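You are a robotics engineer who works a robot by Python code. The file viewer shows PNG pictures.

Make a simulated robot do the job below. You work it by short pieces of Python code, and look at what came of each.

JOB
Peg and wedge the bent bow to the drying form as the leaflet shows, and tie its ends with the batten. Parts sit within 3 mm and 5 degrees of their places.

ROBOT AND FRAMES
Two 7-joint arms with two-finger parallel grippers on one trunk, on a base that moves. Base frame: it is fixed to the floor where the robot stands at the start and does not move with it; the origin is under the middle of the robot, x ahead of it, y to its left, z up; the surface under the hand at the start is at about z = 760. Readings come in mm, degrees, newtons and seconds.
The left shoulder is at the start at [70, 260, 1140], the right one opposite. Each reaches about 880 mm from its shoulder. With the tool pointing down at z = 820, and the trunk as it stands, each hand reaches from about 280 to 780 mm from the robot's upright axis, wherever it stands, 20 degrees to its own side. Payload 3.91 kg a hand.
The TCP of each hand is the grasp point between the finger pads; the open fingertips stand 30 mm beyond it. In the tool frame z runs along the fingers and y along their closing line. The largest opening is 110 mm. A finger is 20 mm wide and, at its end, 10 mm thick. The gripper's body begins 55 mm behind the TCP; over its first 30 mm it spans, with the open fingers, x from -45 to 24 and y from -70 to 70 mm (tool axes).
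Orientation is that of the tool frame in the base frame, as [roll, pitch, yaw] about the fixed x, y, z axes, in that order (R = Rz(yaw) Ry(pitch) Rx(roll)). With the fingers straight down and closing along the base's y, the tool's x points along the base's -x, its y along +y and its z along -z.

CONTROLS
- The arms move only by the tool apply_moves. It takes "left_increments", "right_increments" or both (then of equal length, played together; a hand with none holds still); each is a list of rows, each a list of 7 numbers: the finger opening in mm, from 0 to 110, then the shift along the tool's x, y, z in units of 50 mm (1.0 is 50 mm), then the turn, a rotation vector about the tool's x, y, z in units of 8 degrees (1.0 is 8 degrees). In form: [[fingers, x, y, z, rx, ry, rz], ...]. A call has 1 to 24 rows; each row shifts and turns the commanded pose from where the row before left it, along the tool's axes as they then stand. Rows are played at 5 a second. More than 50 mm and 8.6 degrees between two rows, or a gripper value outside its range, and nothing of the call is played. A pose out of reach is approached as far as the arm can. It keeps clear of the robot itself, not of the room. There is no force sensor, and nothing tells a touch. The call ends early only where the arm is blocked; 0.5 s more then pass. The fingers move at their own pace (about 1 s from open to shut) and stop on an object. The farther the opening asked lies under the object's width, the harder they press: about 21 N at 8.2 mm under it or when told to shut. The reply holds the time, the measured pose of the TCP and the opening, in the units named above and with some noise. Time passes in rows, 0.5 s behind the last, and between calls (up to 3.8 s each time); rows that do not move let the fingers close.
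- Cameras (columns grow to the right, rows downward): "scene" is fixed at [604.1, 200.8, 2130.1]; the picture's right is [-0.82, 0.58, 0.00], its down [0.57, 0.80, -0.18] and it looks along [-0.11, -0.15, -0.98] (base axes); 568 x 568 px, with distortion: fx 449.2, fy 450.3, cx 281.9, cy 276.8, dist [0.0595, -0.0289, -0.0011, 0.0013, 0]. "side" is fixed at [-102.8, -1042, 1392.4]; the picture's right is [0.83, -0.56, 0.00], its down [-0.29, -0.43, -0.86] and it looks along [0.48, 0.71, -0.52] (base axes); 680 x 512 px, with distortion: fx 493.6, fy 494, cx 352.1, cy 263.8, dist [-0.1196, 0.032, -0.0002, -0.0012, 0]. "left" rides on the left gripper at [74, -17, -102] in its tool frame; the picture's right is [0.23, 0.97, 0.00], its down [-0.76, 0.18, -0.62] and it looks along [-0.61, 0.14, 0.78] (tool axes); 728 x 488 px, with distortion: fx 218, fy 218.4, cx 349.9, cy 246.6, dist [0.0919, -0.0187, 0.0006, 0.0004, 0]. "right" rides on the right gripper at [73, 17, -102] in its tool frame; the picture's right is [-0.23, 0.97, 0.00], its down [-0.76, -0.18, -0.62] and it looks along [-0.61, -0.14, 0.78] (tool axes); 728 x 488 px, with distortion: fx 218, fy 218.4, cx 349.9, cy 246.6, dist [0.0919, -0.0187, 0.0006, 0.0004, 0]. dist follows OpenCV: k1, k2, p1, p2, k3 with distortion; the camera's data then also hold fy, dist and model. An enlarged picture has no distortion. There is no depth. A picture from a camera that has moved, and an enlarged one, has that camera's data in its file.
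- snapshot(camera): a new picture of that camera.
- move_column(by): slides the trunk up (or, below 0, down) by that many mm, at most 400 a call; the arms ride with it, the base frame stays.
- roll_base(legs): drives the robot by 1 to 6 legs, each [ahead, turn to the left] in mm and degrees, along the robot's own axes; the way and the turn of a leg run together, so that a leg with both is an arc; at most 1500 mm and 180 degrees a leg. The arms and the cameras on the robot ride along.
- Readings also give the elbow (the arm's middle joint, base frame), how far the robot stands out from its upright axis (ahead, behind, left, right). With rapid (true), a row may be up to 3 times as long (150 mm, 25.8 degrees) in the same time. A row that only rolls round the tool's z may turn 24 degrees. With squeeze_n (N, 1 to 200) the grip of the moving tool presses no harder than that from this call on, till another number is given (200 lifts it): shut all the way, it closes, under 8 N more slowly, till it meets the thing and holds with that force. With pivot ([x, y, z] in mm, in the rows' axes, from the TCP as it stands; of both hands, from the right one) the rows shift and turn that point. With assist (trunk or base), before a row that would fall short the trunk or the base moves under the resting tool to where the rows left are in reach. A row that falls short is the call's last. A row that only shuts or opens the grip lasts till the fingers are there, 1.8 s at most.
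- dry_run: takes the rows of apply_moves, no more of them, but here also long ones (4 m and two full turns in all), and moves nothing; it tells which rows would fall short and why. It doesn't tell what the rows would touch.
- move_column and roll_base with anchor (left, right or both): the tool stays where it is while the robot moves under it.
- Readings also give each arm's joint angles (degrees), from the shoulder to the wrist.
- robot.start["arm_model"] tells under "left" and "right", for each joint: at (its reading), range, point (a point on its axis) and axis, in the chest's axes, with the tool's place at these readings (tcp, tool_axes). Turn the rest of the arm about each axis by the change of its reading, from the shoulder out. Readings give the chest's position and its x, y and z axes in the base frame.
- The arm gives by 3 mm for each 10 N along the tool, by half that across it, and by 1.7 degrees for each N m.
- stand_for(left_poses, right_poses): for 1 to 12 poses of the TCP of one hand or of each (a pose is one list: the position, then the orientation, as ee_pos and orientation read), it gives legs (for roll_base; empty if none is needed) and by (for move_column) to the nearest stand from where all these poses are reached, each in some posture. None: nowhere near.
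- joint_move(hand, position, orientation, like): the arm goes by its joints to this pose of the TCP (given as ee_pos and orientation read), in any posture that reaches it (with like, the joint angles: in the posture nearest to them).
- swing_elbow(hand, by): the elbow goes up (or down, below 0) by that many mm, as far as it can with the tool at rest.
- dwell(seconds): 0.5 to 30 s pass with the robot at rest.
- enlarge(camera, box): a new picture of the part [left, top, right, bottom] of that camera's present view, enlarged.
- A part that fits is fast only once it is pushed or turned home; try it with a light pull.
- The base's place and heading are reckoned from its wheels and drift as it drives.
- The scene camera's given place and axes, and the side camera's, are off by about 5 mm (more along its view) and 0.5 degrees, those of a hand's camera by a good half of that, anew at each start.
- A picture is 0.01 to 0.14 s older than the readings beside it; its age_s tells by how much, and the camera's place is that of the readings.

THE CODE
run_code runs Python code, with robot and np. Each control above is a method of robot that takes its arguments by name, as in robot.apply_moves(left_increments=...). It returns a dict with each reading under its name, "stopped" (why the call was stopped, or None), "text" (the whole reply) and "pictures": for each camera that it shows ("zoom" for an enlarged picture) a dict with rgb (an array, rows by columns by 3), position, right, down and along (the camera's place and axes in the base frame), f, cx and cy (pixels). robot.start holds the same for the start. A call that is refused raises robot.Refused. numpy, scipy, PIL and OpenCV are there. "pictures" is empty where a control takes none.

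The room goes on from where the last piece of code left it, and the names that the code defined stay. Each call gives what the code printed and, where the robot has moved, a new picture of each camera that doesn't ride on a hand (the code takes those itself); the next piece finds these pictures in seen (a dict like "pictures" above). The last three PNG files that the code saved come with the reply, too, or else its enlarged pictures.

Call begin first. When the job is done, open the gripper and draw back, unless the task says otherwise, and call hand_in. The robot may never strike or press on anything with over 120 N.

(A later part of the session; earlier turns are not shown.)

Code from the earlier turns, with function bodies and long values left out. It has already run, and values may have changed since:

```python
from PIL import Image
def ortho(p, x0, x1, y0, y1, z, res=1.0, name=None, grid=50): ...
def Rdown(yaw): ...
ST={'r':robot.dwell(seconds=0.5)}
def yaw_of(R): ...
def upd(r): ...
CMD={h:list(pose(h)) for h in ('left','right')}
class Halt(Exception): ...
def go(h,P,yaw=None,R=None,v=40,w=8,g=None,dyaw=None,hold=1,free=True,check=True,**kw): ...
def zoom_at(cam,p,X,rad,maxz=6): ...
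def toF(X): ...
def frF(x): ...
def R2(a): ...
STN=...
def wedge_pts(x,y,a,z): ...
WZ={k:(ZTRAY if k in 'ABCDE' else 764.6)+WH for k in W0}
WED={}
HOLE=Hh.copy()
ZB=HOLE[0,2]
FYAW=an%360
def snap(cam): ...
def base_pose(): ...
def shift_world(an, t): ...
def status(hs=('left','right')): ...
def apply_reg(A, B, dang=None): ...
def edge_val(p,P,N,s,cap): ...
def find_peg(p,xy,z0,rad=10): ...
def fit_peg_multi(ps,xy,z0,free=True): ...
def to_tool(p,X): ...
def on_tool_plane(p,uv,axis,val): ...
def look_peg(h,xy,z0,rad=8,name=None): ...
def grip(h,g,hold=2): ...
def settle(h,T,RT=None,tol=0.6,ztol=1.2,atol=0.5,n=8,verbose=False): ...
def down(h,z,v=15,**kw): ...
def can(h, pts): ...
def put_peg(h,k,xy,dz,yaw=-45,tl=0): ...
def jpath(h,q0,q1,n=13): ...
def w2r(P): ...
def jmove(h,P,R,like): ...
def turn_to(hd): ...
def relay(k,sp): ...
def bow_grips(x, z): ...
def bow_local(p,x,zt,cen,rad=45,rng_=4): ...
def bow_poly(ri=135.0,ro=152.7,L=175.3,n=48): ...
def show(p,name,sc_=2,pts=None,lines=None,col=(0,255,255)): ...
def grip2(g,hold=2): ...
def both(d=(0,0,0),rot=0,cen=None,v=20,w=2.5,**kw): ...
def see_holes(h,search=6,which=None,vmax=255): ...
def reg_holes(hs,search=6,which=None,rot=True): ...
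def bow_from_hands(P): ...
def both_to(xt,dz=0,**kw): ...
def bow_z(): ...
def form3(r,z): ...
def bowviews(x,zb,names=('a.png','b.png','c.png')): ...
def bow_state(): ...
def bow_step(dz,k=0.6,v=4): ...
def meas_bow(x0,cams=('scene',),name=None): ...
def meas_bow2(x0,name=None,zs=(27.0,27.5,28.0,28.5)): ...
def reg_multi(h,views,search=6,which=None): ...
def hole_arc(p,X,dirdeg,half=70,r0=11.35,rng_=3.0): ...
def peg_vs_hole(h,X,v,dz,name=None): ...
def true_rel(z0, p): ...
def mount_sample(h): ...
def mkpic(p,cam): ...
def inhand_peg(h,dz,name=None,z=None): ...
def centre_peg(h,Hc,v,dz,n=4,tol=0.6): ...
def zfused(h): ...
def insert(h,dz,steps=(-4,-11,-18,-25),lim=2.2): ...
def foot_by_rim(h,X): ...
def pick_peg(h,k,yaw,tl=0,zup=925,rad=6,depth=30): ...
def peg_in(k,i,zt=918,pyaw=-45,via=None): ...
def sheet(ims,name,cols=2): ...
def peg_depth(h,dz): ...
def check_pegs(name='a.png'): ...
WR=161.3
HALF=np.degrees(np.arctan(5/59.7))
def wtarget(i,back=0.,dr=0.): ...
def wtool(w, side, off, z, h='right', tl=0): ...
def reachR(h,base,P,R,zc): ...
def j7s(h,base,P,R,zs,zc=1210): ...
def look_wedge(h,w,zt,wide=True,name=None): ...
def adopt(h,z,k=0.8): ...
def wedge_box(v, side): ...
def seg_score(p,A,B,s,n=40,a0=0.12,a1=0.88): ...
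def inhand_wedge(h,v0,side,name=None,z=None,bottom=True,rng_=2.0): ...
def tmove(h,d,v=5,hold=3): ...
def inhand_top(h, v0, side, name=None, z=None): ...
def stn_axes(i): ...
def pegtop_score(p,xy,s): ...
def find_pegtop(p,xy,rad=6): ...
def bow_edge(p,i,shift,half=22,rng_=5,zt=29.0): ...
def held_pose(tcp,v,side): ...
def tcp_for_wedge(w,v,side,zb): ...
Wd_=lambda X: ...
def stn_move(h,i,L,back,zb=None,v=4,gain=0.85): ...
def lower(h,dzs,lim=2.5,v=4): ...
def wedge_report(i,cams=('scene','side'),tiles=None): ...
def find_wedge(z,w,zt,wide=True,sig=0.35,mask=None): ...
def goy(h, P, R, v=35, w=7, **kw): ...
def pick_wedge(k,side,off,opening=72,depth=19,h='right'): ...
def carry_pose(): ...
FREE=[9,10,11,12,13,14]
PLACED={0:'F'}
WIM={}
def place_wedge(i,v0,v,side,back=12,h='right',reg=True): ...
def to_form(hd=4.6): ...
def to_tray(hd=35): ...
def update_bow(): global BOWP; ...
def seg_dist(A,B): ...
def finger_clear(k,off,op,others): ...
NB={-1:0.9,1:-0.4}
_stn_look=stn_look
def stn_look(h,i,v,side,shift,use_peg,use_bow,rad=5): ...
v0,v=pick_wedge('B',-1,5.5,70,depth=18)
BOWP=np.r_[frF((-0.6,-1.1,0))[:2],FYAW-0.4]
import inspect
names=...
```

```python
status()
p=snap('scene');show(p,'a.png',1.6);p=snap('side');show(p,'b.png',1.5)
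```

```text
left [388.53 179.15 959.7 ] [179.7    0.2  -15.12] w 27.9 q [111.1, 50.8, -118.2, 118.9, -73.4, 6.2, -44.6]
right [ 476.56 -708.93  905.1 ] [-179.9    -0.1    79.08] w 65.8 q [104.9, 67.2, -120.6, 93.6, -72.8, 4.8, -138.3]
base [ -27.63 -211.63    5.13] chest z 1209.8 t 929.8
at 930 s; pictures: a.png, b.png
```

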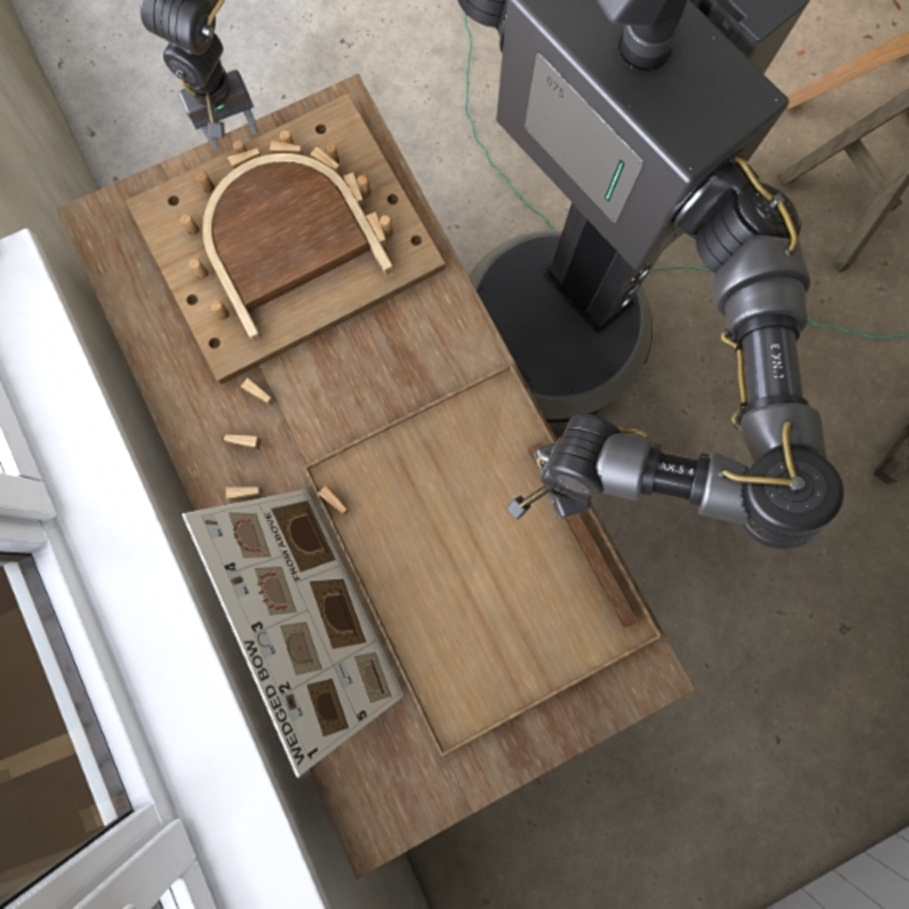

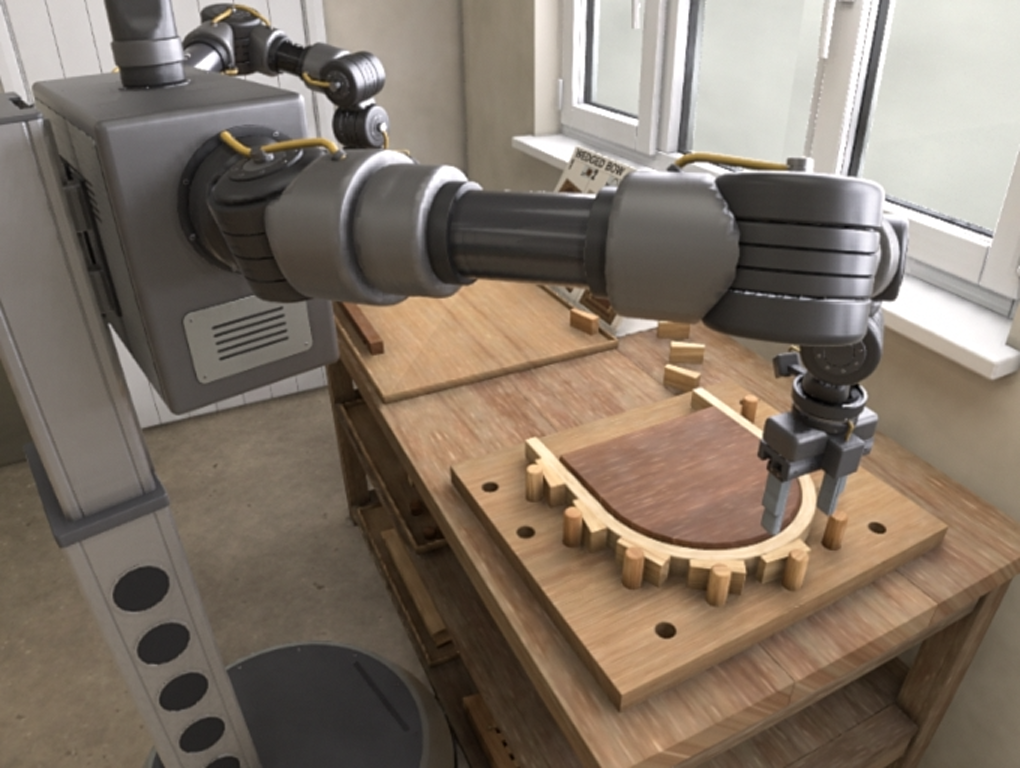

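```python
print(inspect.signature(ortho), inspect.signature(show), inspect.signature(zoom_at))
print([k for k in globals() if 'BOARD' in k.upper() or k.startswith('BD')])
p=snap('scene');w=WED['I']
z=zoom_at('scene',p,np.r_[w[:2],790],90)
L=[wedge_pts(*w,WZ['I'])[[0,1,2,3,0]]]
for sg in (1,-1):
    F=np.array([[35,5.5-10.5],[35+10.5,5.5-10.5],[35+10.5,5.5+10.5],[35,5.5+10.5]])*[sg,1]@R2(w[2]).T+w[:2]
    L.append(np.c_[F,np.full(4,ZB)][[0,1,2,3,0]]);print([toF(np.r_[f,ZB]).round(1) for f in F])
show(z,'a.png',1.4,lines=L)
for hd in (25,30,35,40):
    b=(base_pose()[0],base_pose()[1],hd)
    for zz in (905,WZ['I']+12):
        P,R=wtool(WED['I'],1,5.5,zz);q=reachR('right',b,P,R,ST['r']['chest position'][2]);print(hd,zz,None if q is None else np.round(q))
```

```text
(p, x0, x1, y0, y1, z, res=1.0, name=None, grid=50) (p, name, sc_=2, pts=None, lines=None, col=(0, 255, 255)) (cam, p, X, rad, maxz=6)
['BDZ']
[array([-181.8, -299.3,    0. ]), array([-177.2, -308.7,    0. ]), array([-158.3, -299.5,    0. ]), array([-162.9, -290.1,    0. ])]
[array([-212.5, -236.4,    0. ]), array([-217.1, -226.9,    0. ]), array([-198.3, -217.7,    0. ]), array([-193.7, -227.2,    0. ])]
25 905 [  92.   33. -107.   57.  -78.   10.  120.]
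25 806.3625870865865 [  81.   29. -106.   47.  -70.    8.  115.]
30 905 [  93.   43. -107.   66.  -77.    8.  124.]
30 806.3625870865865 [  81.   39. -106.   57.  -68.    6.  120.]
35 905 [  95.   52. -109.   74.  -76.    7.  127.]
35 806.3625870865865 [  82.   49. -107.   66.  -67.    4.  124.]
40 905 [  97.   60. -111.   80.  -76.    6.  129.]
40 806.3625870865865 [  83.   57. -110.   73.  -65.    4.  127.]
at 930 s; pictures: a.png
```

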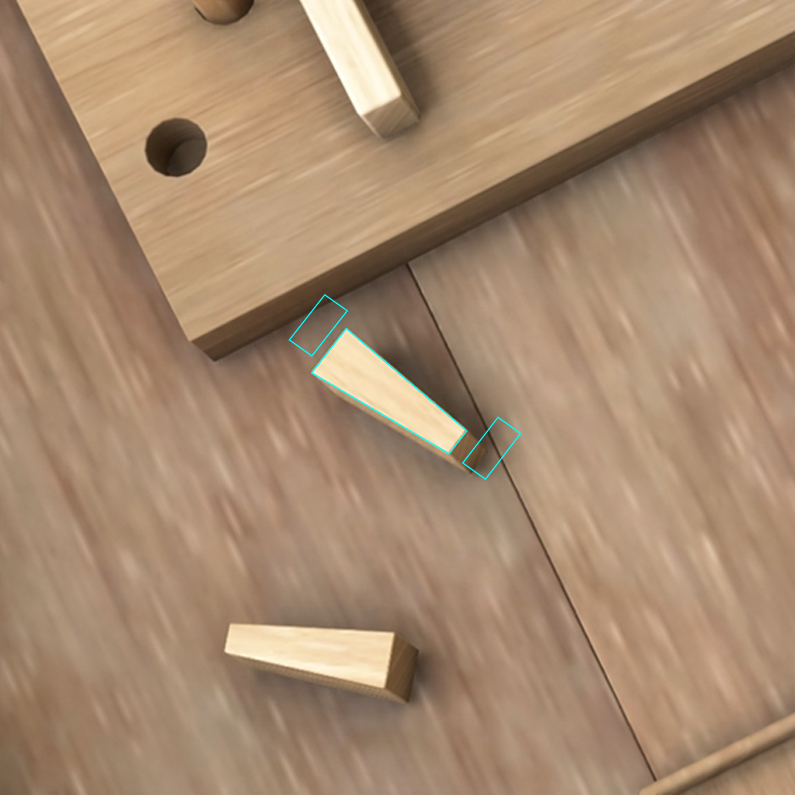

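```python
to_tray(30);status()
v0,v=pick_wedge('I',1,5.5,opening=70,depth=18);status()
```

```text
base [ -28.83 -209.83   29.85] [-18.9, -210.8, 29.5]
left [187.93 318.27 959.5 ] [179.7    0.1    9.48] w 27.9 q [111.6, 50.9, -118.0, 119.1, -73.8, 6.7, -44.5]
right [ 512.91 -168.07  905.9 ] [179.8    0.1   30.08] w 65.8 q [99.4, 31.8, -112.7, 109.4, -70.9, 1.8, -13.9]
base [ -28.83 -209.83   29.85] chest z 1205.0 t 935.9
pick I [ 0.09 -4.46 -0.37] 1.0 -0.06
  above [-5.74  1.   36.25] 1.0
  round [-6.56  0.12 12.35] 0.98
  round [-5.51  0.96 11.63] 1.0
  grip 58.9 58.9
  in hand [-5.34  0.41  0.12 11.89  1.61] [0.84, 0.88, 0.79, 0.81, 0.83, 0.8, 0.77] w 58.9
  expected [-5.51  0.45  0.   12.    0.  ]
left [187.93 318.37 959.5 ] [179.7    0.1    9.48] w 27.9 q [111.0, 50.8, -118.2, 118.9, -73.5, 6.2, -44.6]
right [ 709.6 -307.1  905.5] [-179.9     0.4  -160.32] w 58.9 q [96.6, 42.9, -114.4, 68.8, -72.8, 11.3, 126.8]
base [ -29.33 -210.53   29.85] chest z 1209.8 t 955.4
at 955 s; pictures: scene, side, b.png
```

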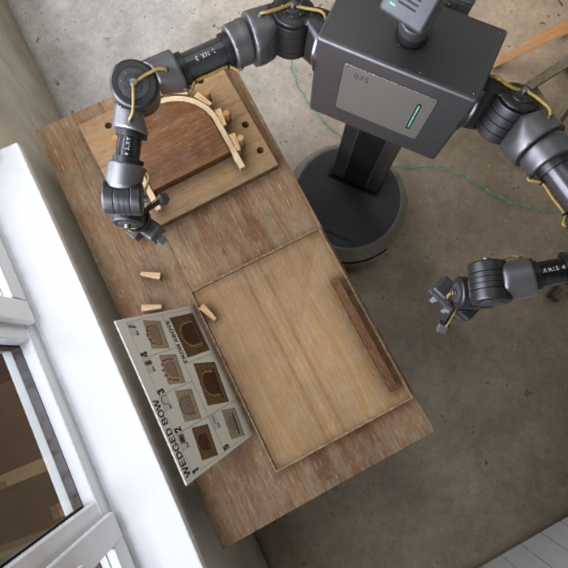

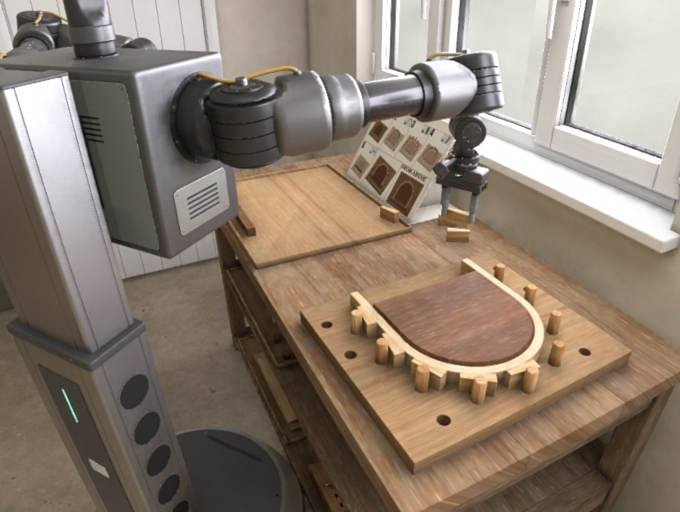

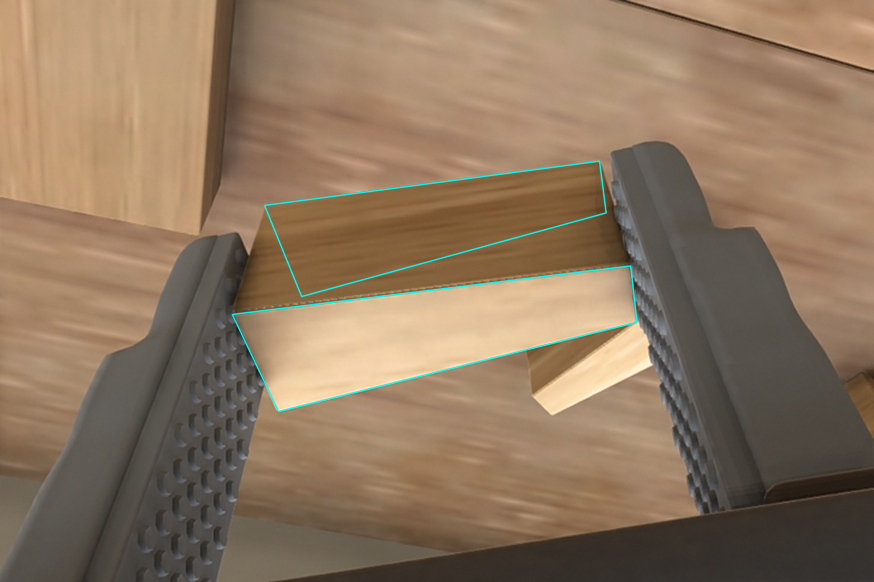

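```python
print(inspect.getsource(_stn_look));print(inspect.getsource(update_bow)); print(WR, HALF, STN)
to_form();status()
for i in (5,6,7,8):
    for zb in (53,0):
        P,R=tcp_for_wedge(wtarget(i,12),v,1,zb);q=reachR('right',base_pose(),P,R,ST['r']['chest position'][2]);print(i,zb,P.round(),round(yaw_of(R)),None if q is None else np.round(q))
```

```text
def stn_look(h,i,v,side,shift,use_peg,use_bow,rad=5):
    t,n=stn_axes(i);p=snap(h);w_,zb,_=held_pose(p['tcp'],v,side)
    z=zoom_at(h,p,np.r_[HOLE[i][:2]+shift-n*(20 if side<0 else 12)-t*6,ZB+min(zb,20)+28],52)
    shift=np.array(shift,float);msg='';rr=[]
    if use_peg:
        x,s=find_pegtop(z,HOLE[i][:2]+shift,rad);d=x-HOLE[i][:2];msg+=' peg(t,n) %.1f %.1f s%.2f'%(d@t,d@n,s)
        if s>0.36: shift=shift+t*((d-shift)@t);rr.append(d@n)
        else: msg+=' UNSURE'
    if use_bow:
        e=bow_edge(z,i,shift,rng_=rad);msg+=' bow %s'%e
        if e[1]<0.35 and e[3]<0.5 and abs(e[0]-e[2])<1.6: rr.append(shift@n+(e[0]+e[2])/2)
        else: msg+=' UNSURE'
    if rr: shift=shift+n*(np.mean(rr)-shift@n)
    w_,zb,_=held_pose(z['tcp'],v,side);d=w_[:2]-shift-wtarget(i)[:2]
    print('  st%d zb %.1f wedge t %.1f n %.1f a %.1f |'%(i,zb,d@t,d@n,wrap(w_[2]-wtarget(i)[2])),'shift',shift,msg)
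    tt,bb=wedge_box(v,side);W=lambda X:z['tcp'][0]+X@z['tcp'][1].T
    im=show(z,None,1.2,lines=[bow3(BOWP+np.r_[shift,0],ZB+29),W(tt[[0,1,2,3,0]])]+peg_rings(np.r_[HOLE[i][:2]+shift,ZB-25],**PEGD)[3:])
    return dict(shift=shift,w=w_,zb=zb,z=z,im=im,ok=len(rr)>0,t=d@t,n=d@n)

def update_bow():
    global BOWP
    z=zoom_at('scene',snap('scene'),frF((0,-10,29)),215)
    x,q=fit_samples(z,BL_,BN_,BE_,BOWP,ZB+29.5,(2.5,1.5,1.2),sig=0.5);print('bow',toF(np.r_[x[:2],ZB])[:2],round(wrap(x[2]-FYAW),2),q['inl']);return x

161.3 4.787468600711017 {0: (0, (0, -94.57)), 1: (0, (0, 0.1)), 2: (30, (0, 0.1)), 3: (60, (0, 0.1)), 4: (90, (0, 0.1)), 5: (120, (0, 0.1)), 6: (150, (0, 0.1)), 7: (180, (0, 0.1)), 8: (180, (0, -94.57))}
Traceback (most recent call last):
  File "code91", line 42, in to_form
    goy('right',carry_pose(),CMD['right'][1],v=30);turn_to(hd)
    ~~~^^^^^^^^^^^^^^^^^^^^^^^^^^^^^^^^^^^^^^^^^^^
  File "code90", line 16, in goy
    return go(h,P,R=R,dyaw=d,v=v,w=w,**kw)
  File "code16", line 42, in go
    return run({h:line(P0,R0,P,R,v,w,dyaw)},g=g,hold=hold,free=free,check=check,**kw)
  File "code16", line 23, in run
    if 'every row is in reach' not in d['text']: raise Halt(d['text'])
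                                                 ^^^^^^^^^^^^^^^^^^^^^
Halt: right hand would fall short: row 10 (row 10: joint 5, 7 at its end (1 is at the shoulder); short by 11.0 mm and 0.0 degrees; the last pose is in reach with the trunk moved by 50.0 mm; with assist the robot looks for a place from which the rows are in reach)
at 955 s; pictures: scene, side
```

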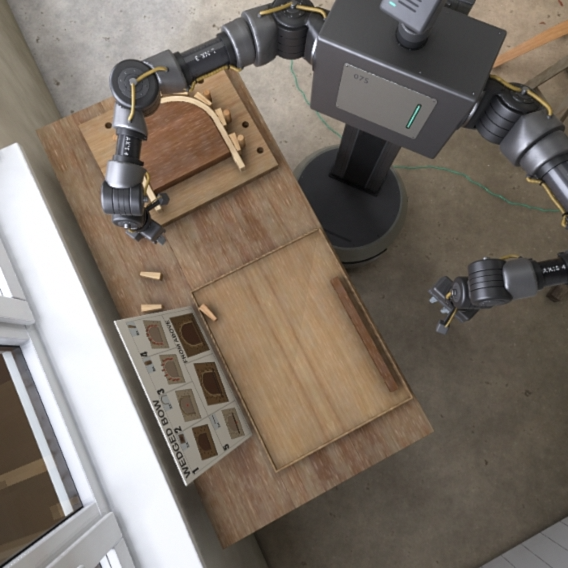

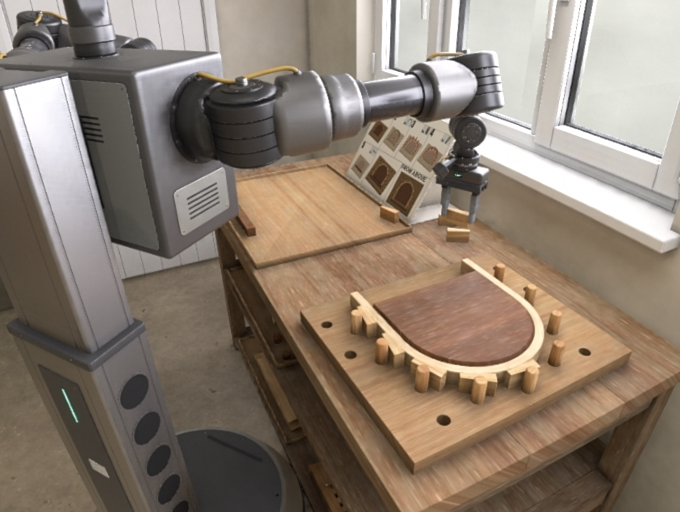

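```python
def to_form(hd=4.6,yaw=None):
    R=CMD['right'][1] if yaw is None else Rdown(yaw+base_pose()[2]-hd)
    goy('right',carry_pose(),R,v=30,w=6);turn_to(hd)
to_form(4.6,-71);status()
for i in (5,6,7,8):
    for zb in (53,0):
        P,R=tcp_for_wedge(wtarget(i,12),v,1,zb);q=reachR('right',base_pose(),P,R,ST['r']['chest position'][2]);print(i,zb,P.round(),round(yaw_of(R)),None if q is None else np.round(q))
```

```text
base [ -27.63 -210.93    5.16] [-22.1, -207.2, 5.2]
left [387.43 179.45 959.5 ] [179.7    0.1  -15.22] w 27.9 q [111.4, 50.8, -118.0, 119.0, -73.7, 6.6, -44.5]
right [ 477.33 -395.92  903.2 ] [-179.6    -0.1   -70.72] w 58.9 q [102.7, 30.4, -119.2, 110.8, -65.0, 2.1, 64.0]
base [ -27.63 -210.93    5.16] chest z 1206.7 t 962.4
5 53 [ 575. -690.  889.] -71 [ 100.   50. -125.   69.  -66.   16.    6.]
5 0 [ 575. -690.  836.] -71 [  93.   49. -125.   66.  -60.   15.    6.]
6 53 [ 639. -631.  889.] -41 [  97.   35. -129.   53.  -64.   25.  -22.]
6 0 [ 639. -631.  836.] -41 [  91.   33. -130.   49.  -59.   25.  -22.]
7 53 [ 664. -548.  889.] -11 [  97.   25. -133.   51.  -61.   29.  -43.]
7 0 [ 664. -548.  836.] -11 [  91.   23. -134.   46.  -57.   29.  -43.]
8 53 [ 674. -454.  889.] -11 [  96.   15. -131.   48.  -62.   30.  -36.]
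8 0 [ 674. -454.  836.] -11 [  90.   13. -133.   42.  -58.   30.  -36.]
at 962 s; pictures: scene, side
```

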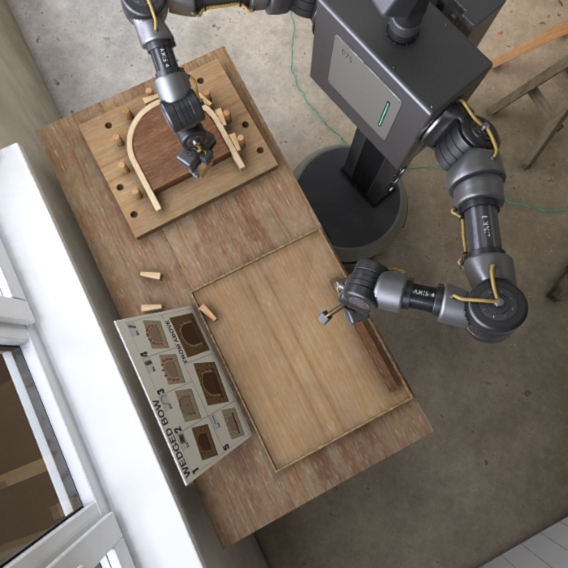

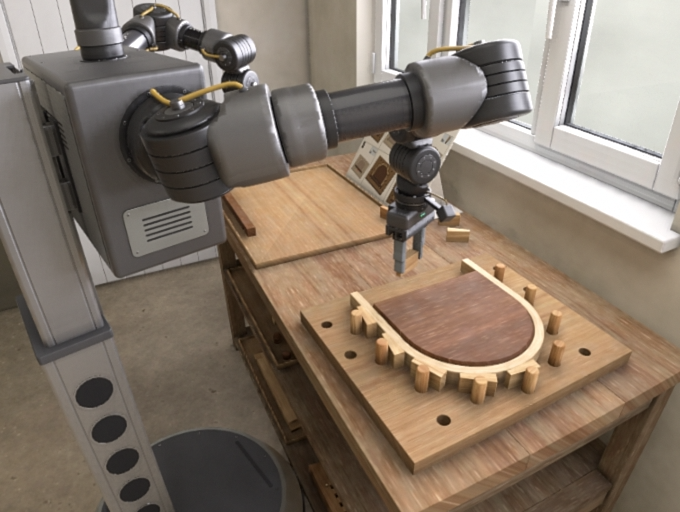

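```python
def place_a(i,v0,v,side,back=12,h='right',reg=True):
    P,R=tcp_for_wedge(wtarget(i,back),v,side,53)
    goy(h,np.r_[P[:2],905],R,v=30,w=6);upd(robot.dwell(seconds=0.5))
    if reg:
        o=see_holes(h,9,FREE);print({j:(o[j]-HOLE[j])[:2].round(1).tolist() for j in o})
        near=[j for j in o if np.linalg.norm(HOLE[j]-HOLE[i])<200]
        if near: apply_reg([o[j][:2] for j in near],[HOLE[j][:2] for j in near],0.0)
    v2,s_,im=inhand_top(h,v,side)
    if abs(v2[3]-v[3])>2 or abs(v2[0]-v[0])>1.6 or abs(v2[4])>3.5: Image.fromarray(im).save('a.png');raise Halt('moved in hand')
    v=(v+v2)/2
    if abs(v[3]-v0[3])<1.5: v[3]=(v[3]+v0[3])/2;v[0]=(v[0]+v0[0])/2
    P,R=tcp_for_wedge(wtarget(i,back),v,side,53);go(h,P,R=R,v=10,hold=3)
    L=stn_look(h,i,v,side,np.zeros(2),True,True,6);CMD[h][0][2]+=0.6*(L['z']['tcp'][0][2]-CMD[h][0][2])
    return v,L
v,L=place_a(5,v0,v,1,13);Image.fromarray(L['im']).save('a.png');show(snap('right'),'b.png',1.4)
```

```text
{11: [0.3, -0.5], 12: [-2.6, -1.1]}
reg 0.0 [2.62 1.06] res [0.] DR [-2.91  0.66  0.08]
  in hand [-5.17  0.43  0.25 11.88  1.3 ] [0.65, 0.86, 0.78, 0.78, 0.71, 0.8, 0.8] w 58.9
  st5 zb 52.3 wedge t -11.4 n 1.0 a -0.0 | shift [1.01 0.2 ]  peg(t,n) -1.0 0.2 s0.50 bow [ 4.26  0.81 -2.25  1.64] UNSURE
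at 967 s; pictures: scene, side, a.png, b.png
```

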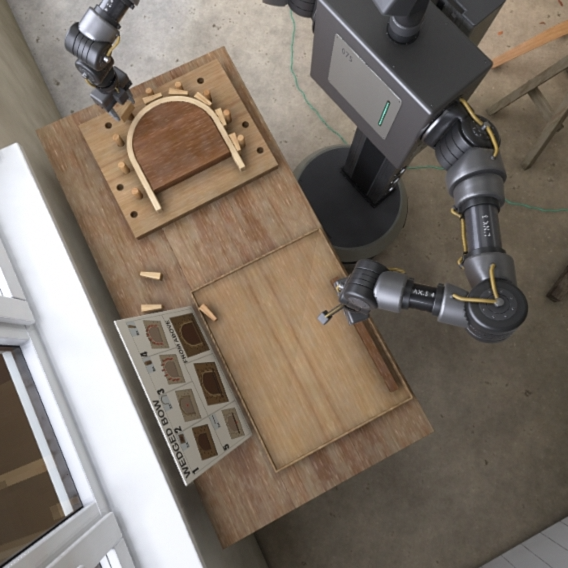

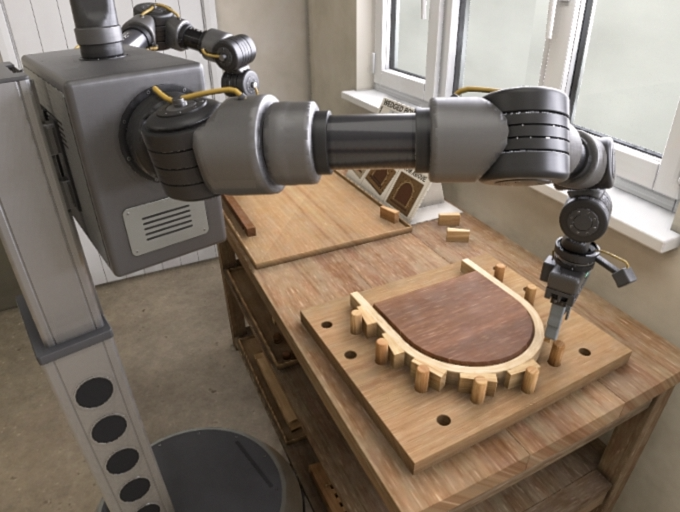

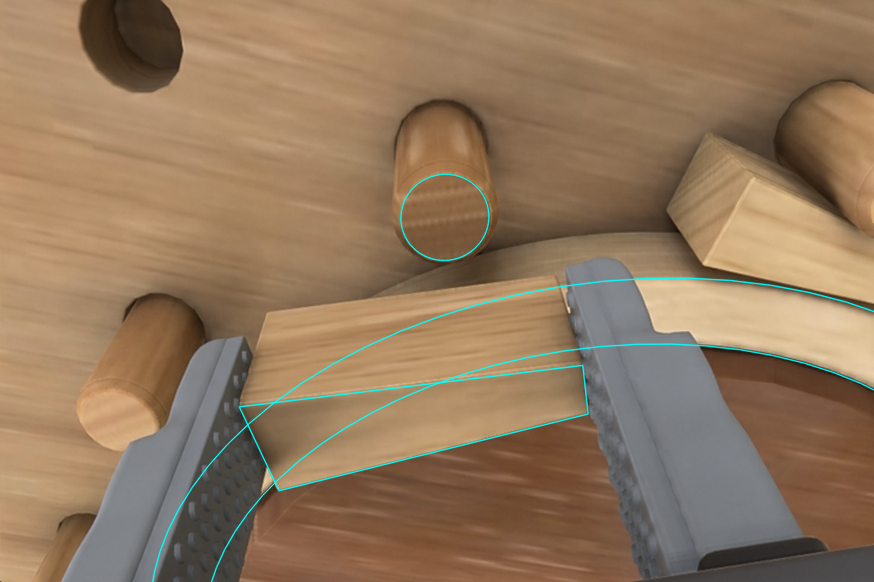

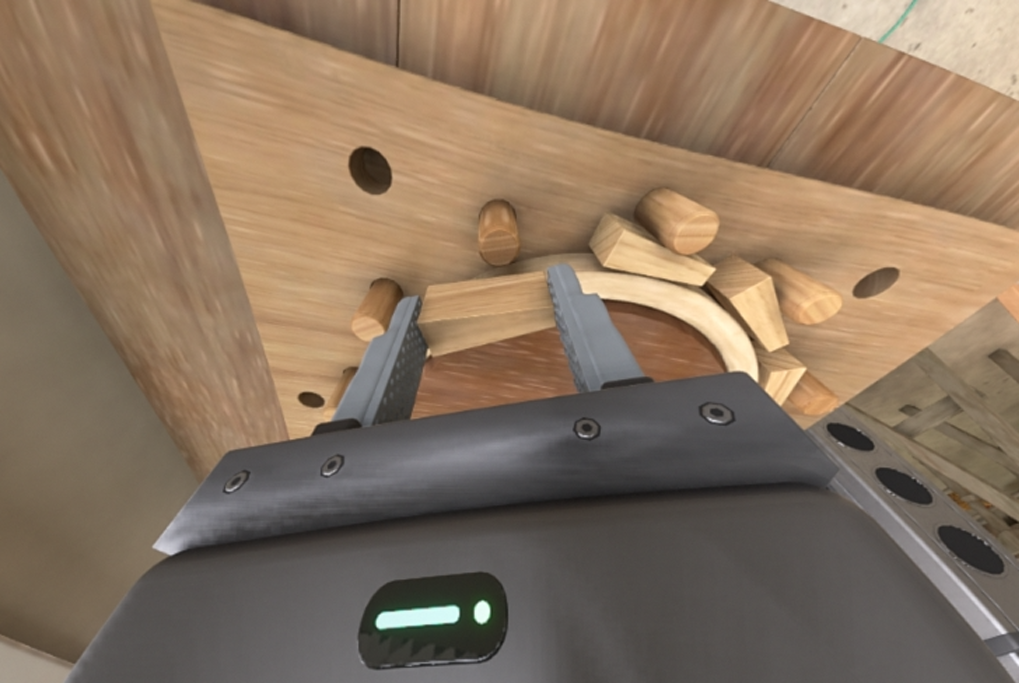

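```python
def place_b(i,v,L,side,back=12,h='right',dn=0.):
    peg=side>0;bow=side<0;n0=back*0.083
    def need(L):
        if not L['ok']: Image.fromarray(L['im']).save('a.png');raise Halt('landmark unsure')
    for it in range(4):
        need(L)
        if abs(L['n']-n0)<0.8 and abs(L['t']+back)<2: break
        stn_move(h,i,L,back);L=stn_look(h,i,v,side,L['shift'],peg,bow,4)
    stn_move(h,i,L,back,zb=35,gain=0.5);L=stn_look(h,i,v,side,L['shift'],peg,bow,4)
    for it in range(3):
        need(L)
        if abs(L['n']-n0)<0.7: break
        stn_move(h,i,L,back);L=stn_look(h,i,v,side,L['shift'],peg,bow,4)
    if abs(L['n']-n0)>1.1: Image.fromarray(L['im']).save('a.png');raise Halt('not centred')
    lower(h,(-9,-12,-(L['zb']-21-2.5)))
    L=stn_look(h,i,v,side,L['shift'],True,bow,4);need(L)
    return L
def place_c(i,v,L,side,h='right',tb=0.):
    def need(L):
        if not L['ok']: Image.fromarray(L['im']).save('a.png');raise Halt('landmark unsure')
    stn_move(h,i,L,0.3+tb,zb=1.8,v=3);L=stn_look(h,i,v,side,L['shift'],True,False,3);need(L)
    for it in range(2):
        if abs(L['t']+tb)<0.7 and abs(L['n'])<0.7: break
        stn_move(h,i,L,tb);L=stn_look(h,i,v,side,L['shift'],True,False,3);need(L)
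    lower(h,(-(L['zb']+0.9),),lim=9,v=2);L=stn_look(h,i,v,side,L['shift'],True,False,3)
    return L
def place_d(i,L,h='right'):
    grip(h,66,2)
    down(h,CMD[h][0][2]+22,v=6,free=False);down(h,ZB+45+48,v=12,free=False);upd(robot.dwell(seconds=0.5))
    tiles=[];wedge_report(i,('right','side'),tiles);WIM[i]=tiles;PLACED[i]=1
    shift_world(0,-0.7*L['shift'])
    down(h,905)
L=place_b(5,v,L,1,13);Image.fromarray(L['im']).save('a.png');print(inhand_top('right',v,1,'b.png')[0])
```

```text
st5 zb 36.0 wedge t -12.2 n 0.9 a 0.1 | shift [0.88 1.23]  peg(t,n) -1.3 -0.8 s0.54
   lag [ 0.6  -0.29 -0.36]
   lag [ 0.67  0.47 -0.33]
   lag [-0.01  0.18  0.23]
  st5 zb 1.9 wedge t -13.0 n -0.2 a 0.0 | shift [ 1.01 -0.63]  peg(t,n) -0.7 1.0 s0.47
  in hand [-4.93  0.36 -0.51 11.79  1.  ] [0.43, 0.72, 0.45, 0.79, 0.65, 0.75, 0.74] w 58.9
[-4.93  0.36 -0.51 11.79  1.  ]
at 973 s; pictures: scene, side, a.png, b.png
```

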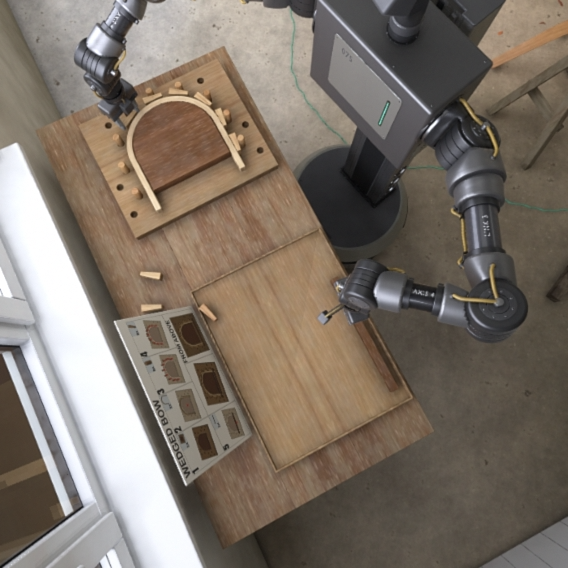

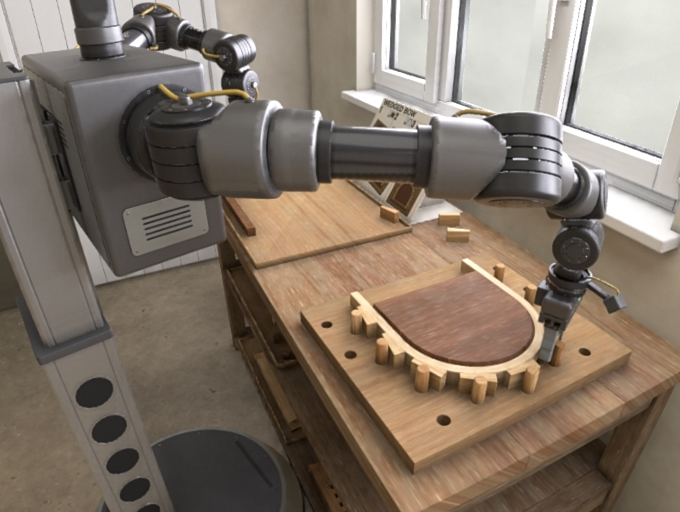

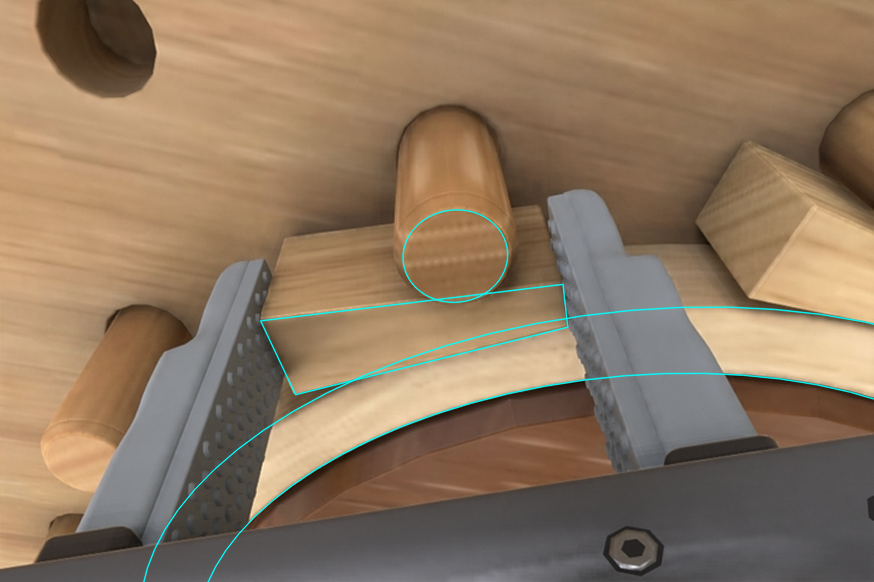

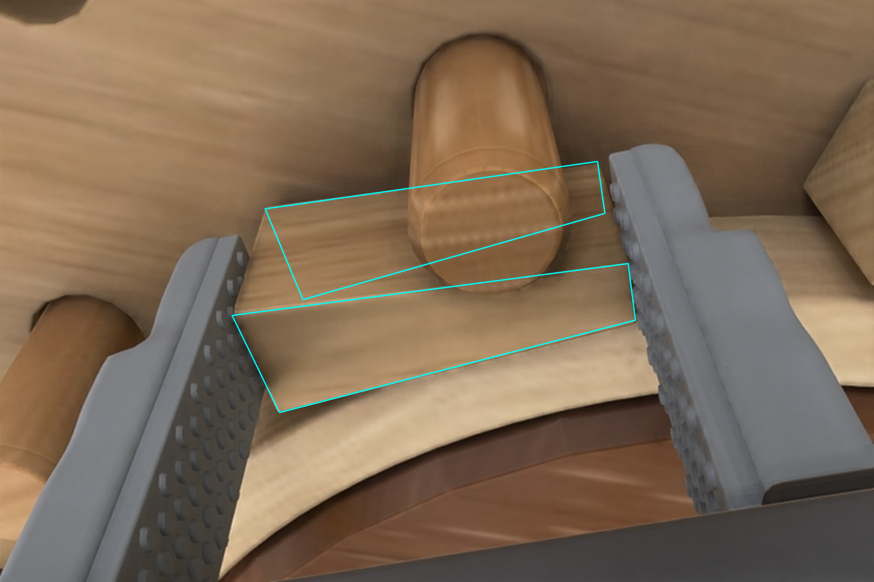

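```python
L=place_c(5,v,L,1);Image.fromarray(L['im']).save('b.png')
place_d(5,L);sheet(WIM[5],'a.png',2);update_bow()
```

```text
st5 zb 2.0 wedge t -2.1 n -1.9 a 0.0 | shift [-0.01 -1.71]  peg(t,n) 0.7 1.6 s0.47
  st5 zb 2.9 wedge t 0.6 n -2.0 a 0.2 | shift [ 1.53 -2.83]  peg(t,n) -0.3 3.2 s0.49
  st5 zb 3.5 wedge t 0.5 n -2.3 a 0.1 | shift [ 2.   -3.05]  peg(t,n) -0.6 3.6 s0.48
   lag [-0.61  2.12  2.93]
  st5 zb 0.2 wedge t 0.7 n -0.6 a 0.2 | shift [ 1.18 -1.21]  peg(t,n) -0.6 1.6 s0.46
  wedge 5 right t -0.1 n 0.6 a 0.0 {'grow': np.float64(0.09), 'inl': np.float64(0.89), 'per': [-0.1, 0.02, -0.09, 0.1]}
  wedge 5 side t -1.2 n 1.0 a -0.2 {'grow': np.float64(0.13), 'inl': np.float64(0.53), 'per': [-0.14, 0.04, -0.77, 0.03]}
bow [-0.58 -1.16] -0.49 0.99
at 982 s; pictures: scene, side, b.png, a.png
```

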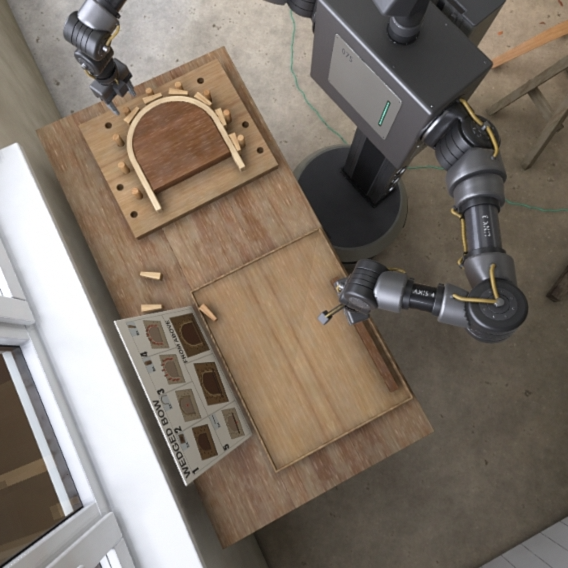

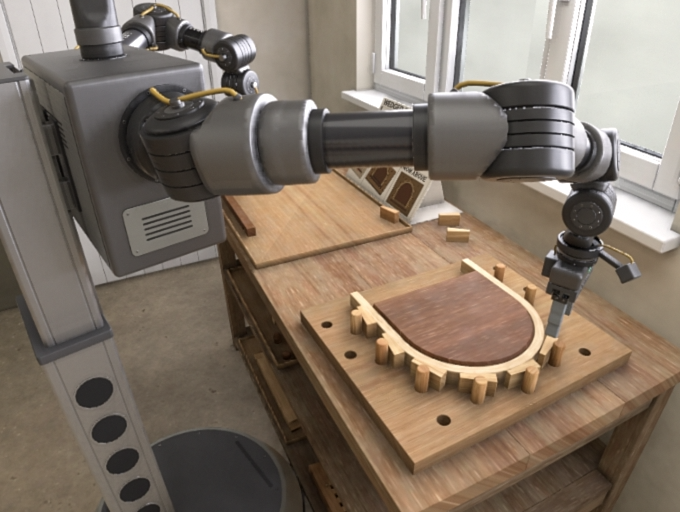

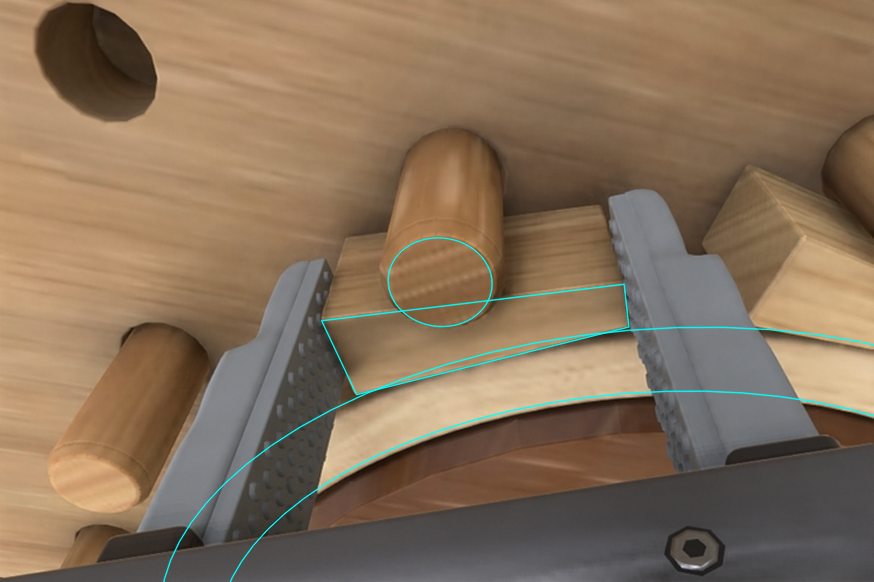

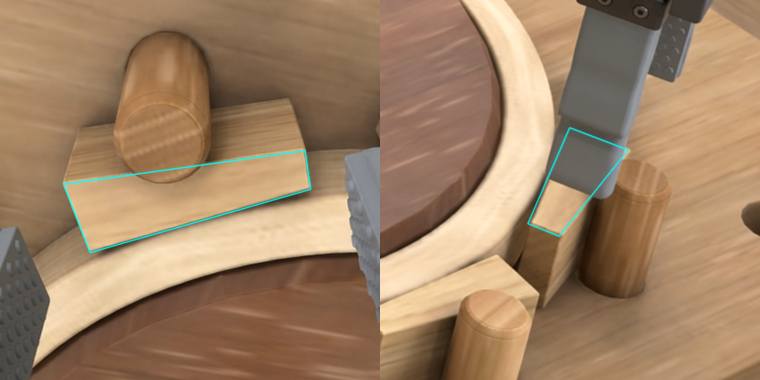

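```python
def place_c(i,v,L,side,h='right',tb=0.):
    t,n=stn_axes(i)
    def look(L):
        # once the wedge is in the gap the peg may lean, so keep the sideways reference from before
        M=stn_look(h,i,v,side,L['shift'],True,False,3)
        if not M['ok']: Image.fromarray(M['im']).save('a.png');raise Halt('landmark unsure')
        dn=(M['shift']-L['shift'])@n;M['shift']=M['shift']-n*dn;M['n']+=dn;print('     n held: %.1f'%M['n']);return M
    stn_move(h,i,L,0.3+tb,zb=1.8,v=3,gain=0.6);L=look(L)
    for it in range(2):
        if abs(L['t']+tb)<0.8: break
        stn_move(h,i,L,tb,gain=0.7);L=look(L)
    lower(h,(-(L['zb']+0.9),),lim=9,v=2);L=look(L)
    return L
for hd in (38,42,45,48):
    b=(base_pose()[0],base_pose()[1],hd)
    for zz in (905,WZ['H']+12):
        P,R=wtool(WED['H'],1,5.5,zz);q=reachR('right',b,P,R,ST['r']['chest position'][2]);print(hd,zz,None if q is None else np.round(q))
to_tray(45); status(); check_pegs(); wedge_report(5)
```

```text
38 905 [  99.   33. -143.   45.  -57.   38.  -79.]
38 806.3625870865865 [  85.   29. -145.   33.  -46.   41.  -75.]
42 905 [ 102.   41. -141.   52.  -58.   33.  -79.]
42 806.3625870865865 [  88.   38. -141.   43.  -47.   34.  -75.]
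45 905 [ 104.   47. -141.   56.  -59.   30.  -79.]
45 806.3625870865865 [  89.   44. -140.   48.  -47.   31.  -75.]
48 905 [ 106.   52. -140.   59.  -60.   27.  -79.]
48 806.3625870865865 [  91.   49. -140.   52.  -48.   28.  -75.]
base [ -27.04 -208.82   44.57] [-26.2, -210.7, 44.5]
left [ 48.27 357.18 959.8 ] [179.7    0.1   24.38] w 27.9 q [111.2, 50.9, -118.0, 119.0, -73.7, 6.4, -44.5]
right [484.71 -27.11 903.6 ] [179.8    0.2   44.48] w 65.9 q [103.1, 29.8, -119.8, 109.5, -64.6, 3.3, -12.4]
base [ -27.04 -208.82   44.57] chest z 1206.6 t 988.3
peg 0 top off (u,v) [-0.53 -0.39] height 44.7 1.11
peg 1 top off (u,v) [-0.16  0.34] height 45.2 0.63
peg 2 top off (u,v) [0.47 0.41] height 45.6 1.19
peg 3 top off (u,v) [0.58 0.43] height 45.7 1.14
peg 4 top off (u,v) [0.56 0.68] height 45.6 1.2
peg 5 top off (u,v) [-0.21  0.69] height 45.5 0.98
peg 6 top off (u,v) [ 0.53 -0.11] height 45.2 1.04
peg 7 top off (u,v) [0.22 0.1 ] height 45.3 1.03
peg 8 top off (u,v) [0.43 0.17] height 45.2 1.08
  wedge 5 scene t 0.3 n 1.0 a 0.2 {'grow': np.float64(0.06), 'inl': np.float64(1.0), 'per': [-0.11, 0.04, -0.09, 0.04]}
  wedge 5 side t -0.8 n 0.8 a 0.0 {'grow': np.float64(0.06), 'inl': np.float64(0.91), 'per': [-0.04, 0.0, -0.05, 0.04]}
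at 988 s; pictures: scene, side, a.png
```

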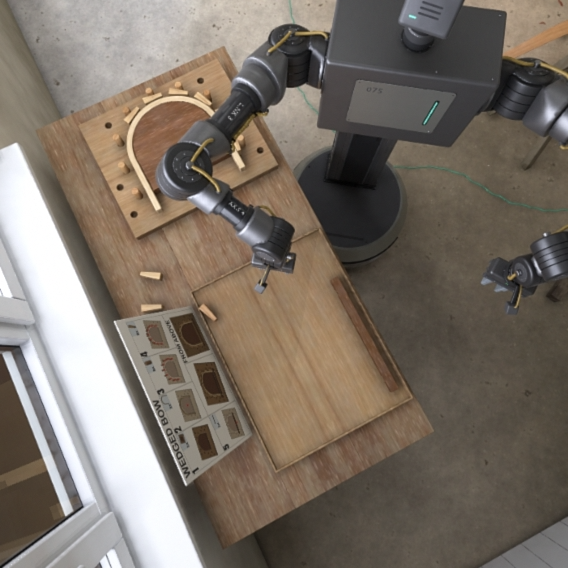

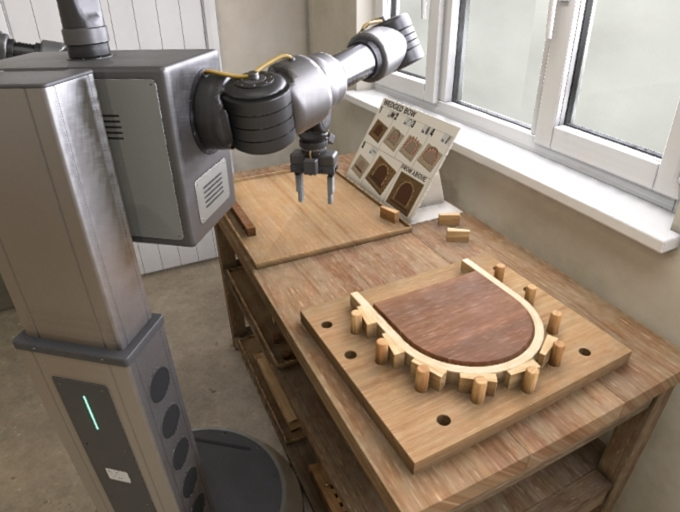

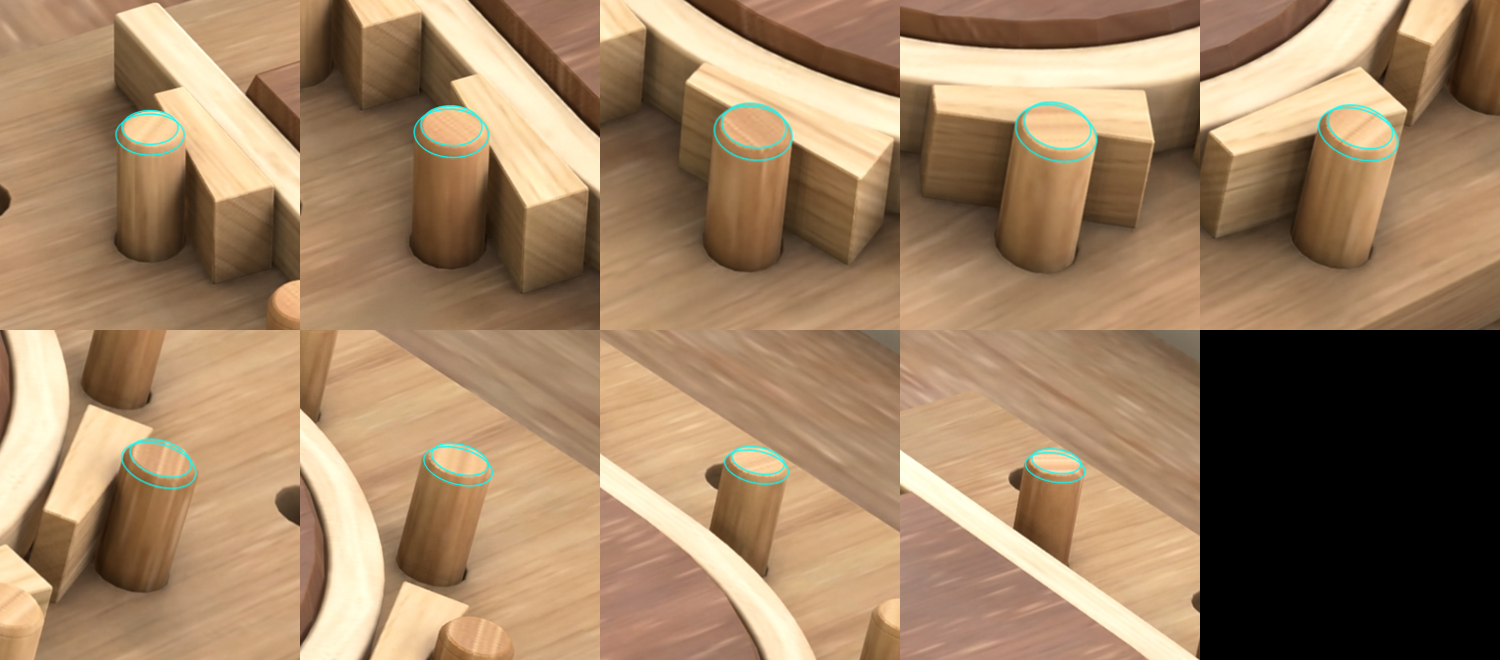

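```python
v0,v=pick_wedge('H',1,5.5,opening=70,depth=18);status()
```

```text
pick H [  1.55 -10.35  -0.92] 1.0 0.09
  above [-6.03  0.59 36.68] 1.0
  round [-5.64  0.37 11.8 ] 0.98
  grip 59.0 59.0
  in hand [-5.8   0.57 -0.27 11.63 -0.03] [0.73, 0.69, 0.71, 0.72, 0.8, 0.61, 0.8] w 59.0
  expected [-5.64  0.45  0.   11.98  0.  ]
left [ 48.27 357.18 959.8 ] [179.7    0.1   24.38] w 27.9 q [110.3, 50.9, -118.2, 118.8, -73.1, 5.5, -44.7]
right [ 796.61 -242.18  903.2 ] [179.5    0.2   46.38] w 59.0 q [95.5, 48.6, -121.1, 48.3, -71.8, 20.0, -89.7]
base [ -26.84 -208.72   44.58] chest z 1214.4 t 1002.2
at 1002 s; pictures: scene, side, b.png
```

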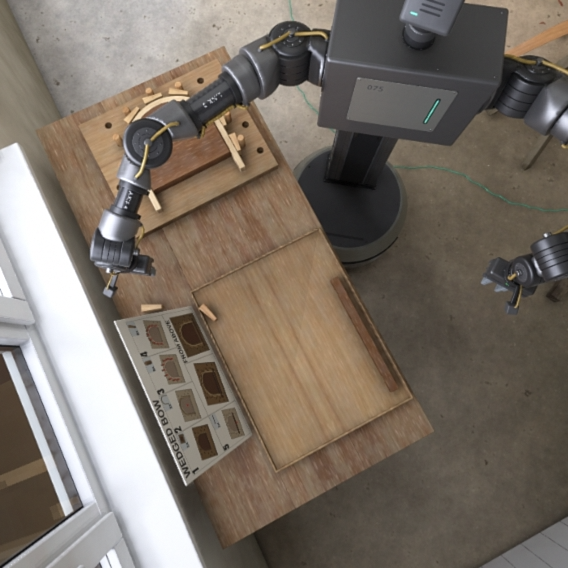

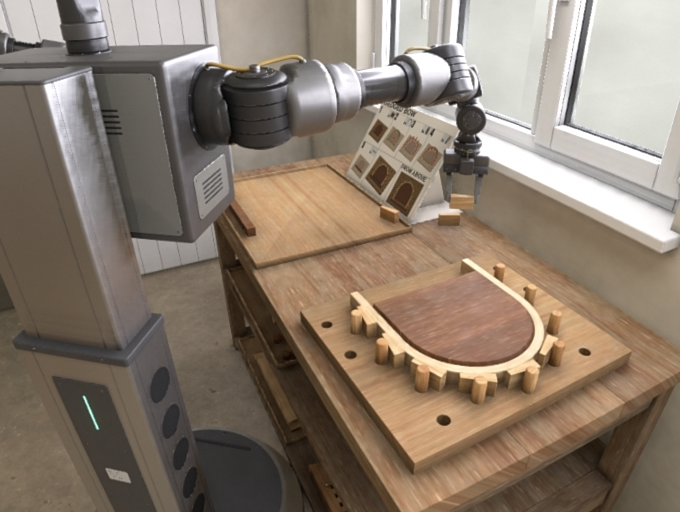

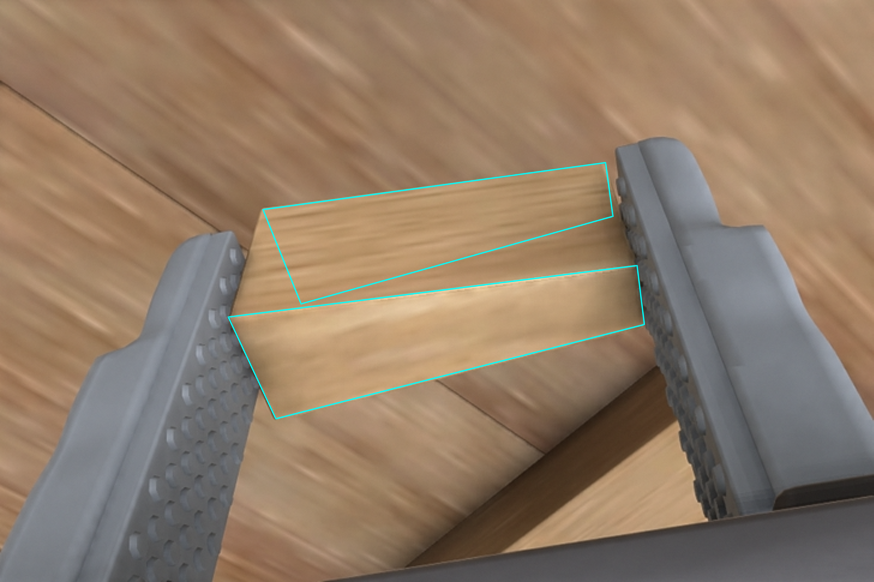

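```python
to_form(4.6,-41)
v,L=place_a(6,v0,v,1,13);Image.fromarray(L['im']).save('a.png')
```

```text
base [ -25.34 -209.62    5.09] [-28.4, -209.8, 5.1]
{12: [-0.7, 0.9], 13: [0.2, 1.4]}
reg 0.0 [ 0.24 -1.16] res [0.51 0.51] DR [-3.49  0.35  0.08]
  in hand [-5.97  0.41 -0.1  11.55  1.24] [0.62, 0.76, 0.67, 0.72, 0.67, 0.77, 0.78] w 59.0
  st6 zb 54.4 wedge t -12.1 n 0.7 a 0.0 | shift [-1.5  -0.63]  peg(t,n) 1.4 -0.8 s0.55 bow [1.4  1.55 2.28 2.8 ] UNSURE
at 1014 s; pictures: scene, side, a.png
```

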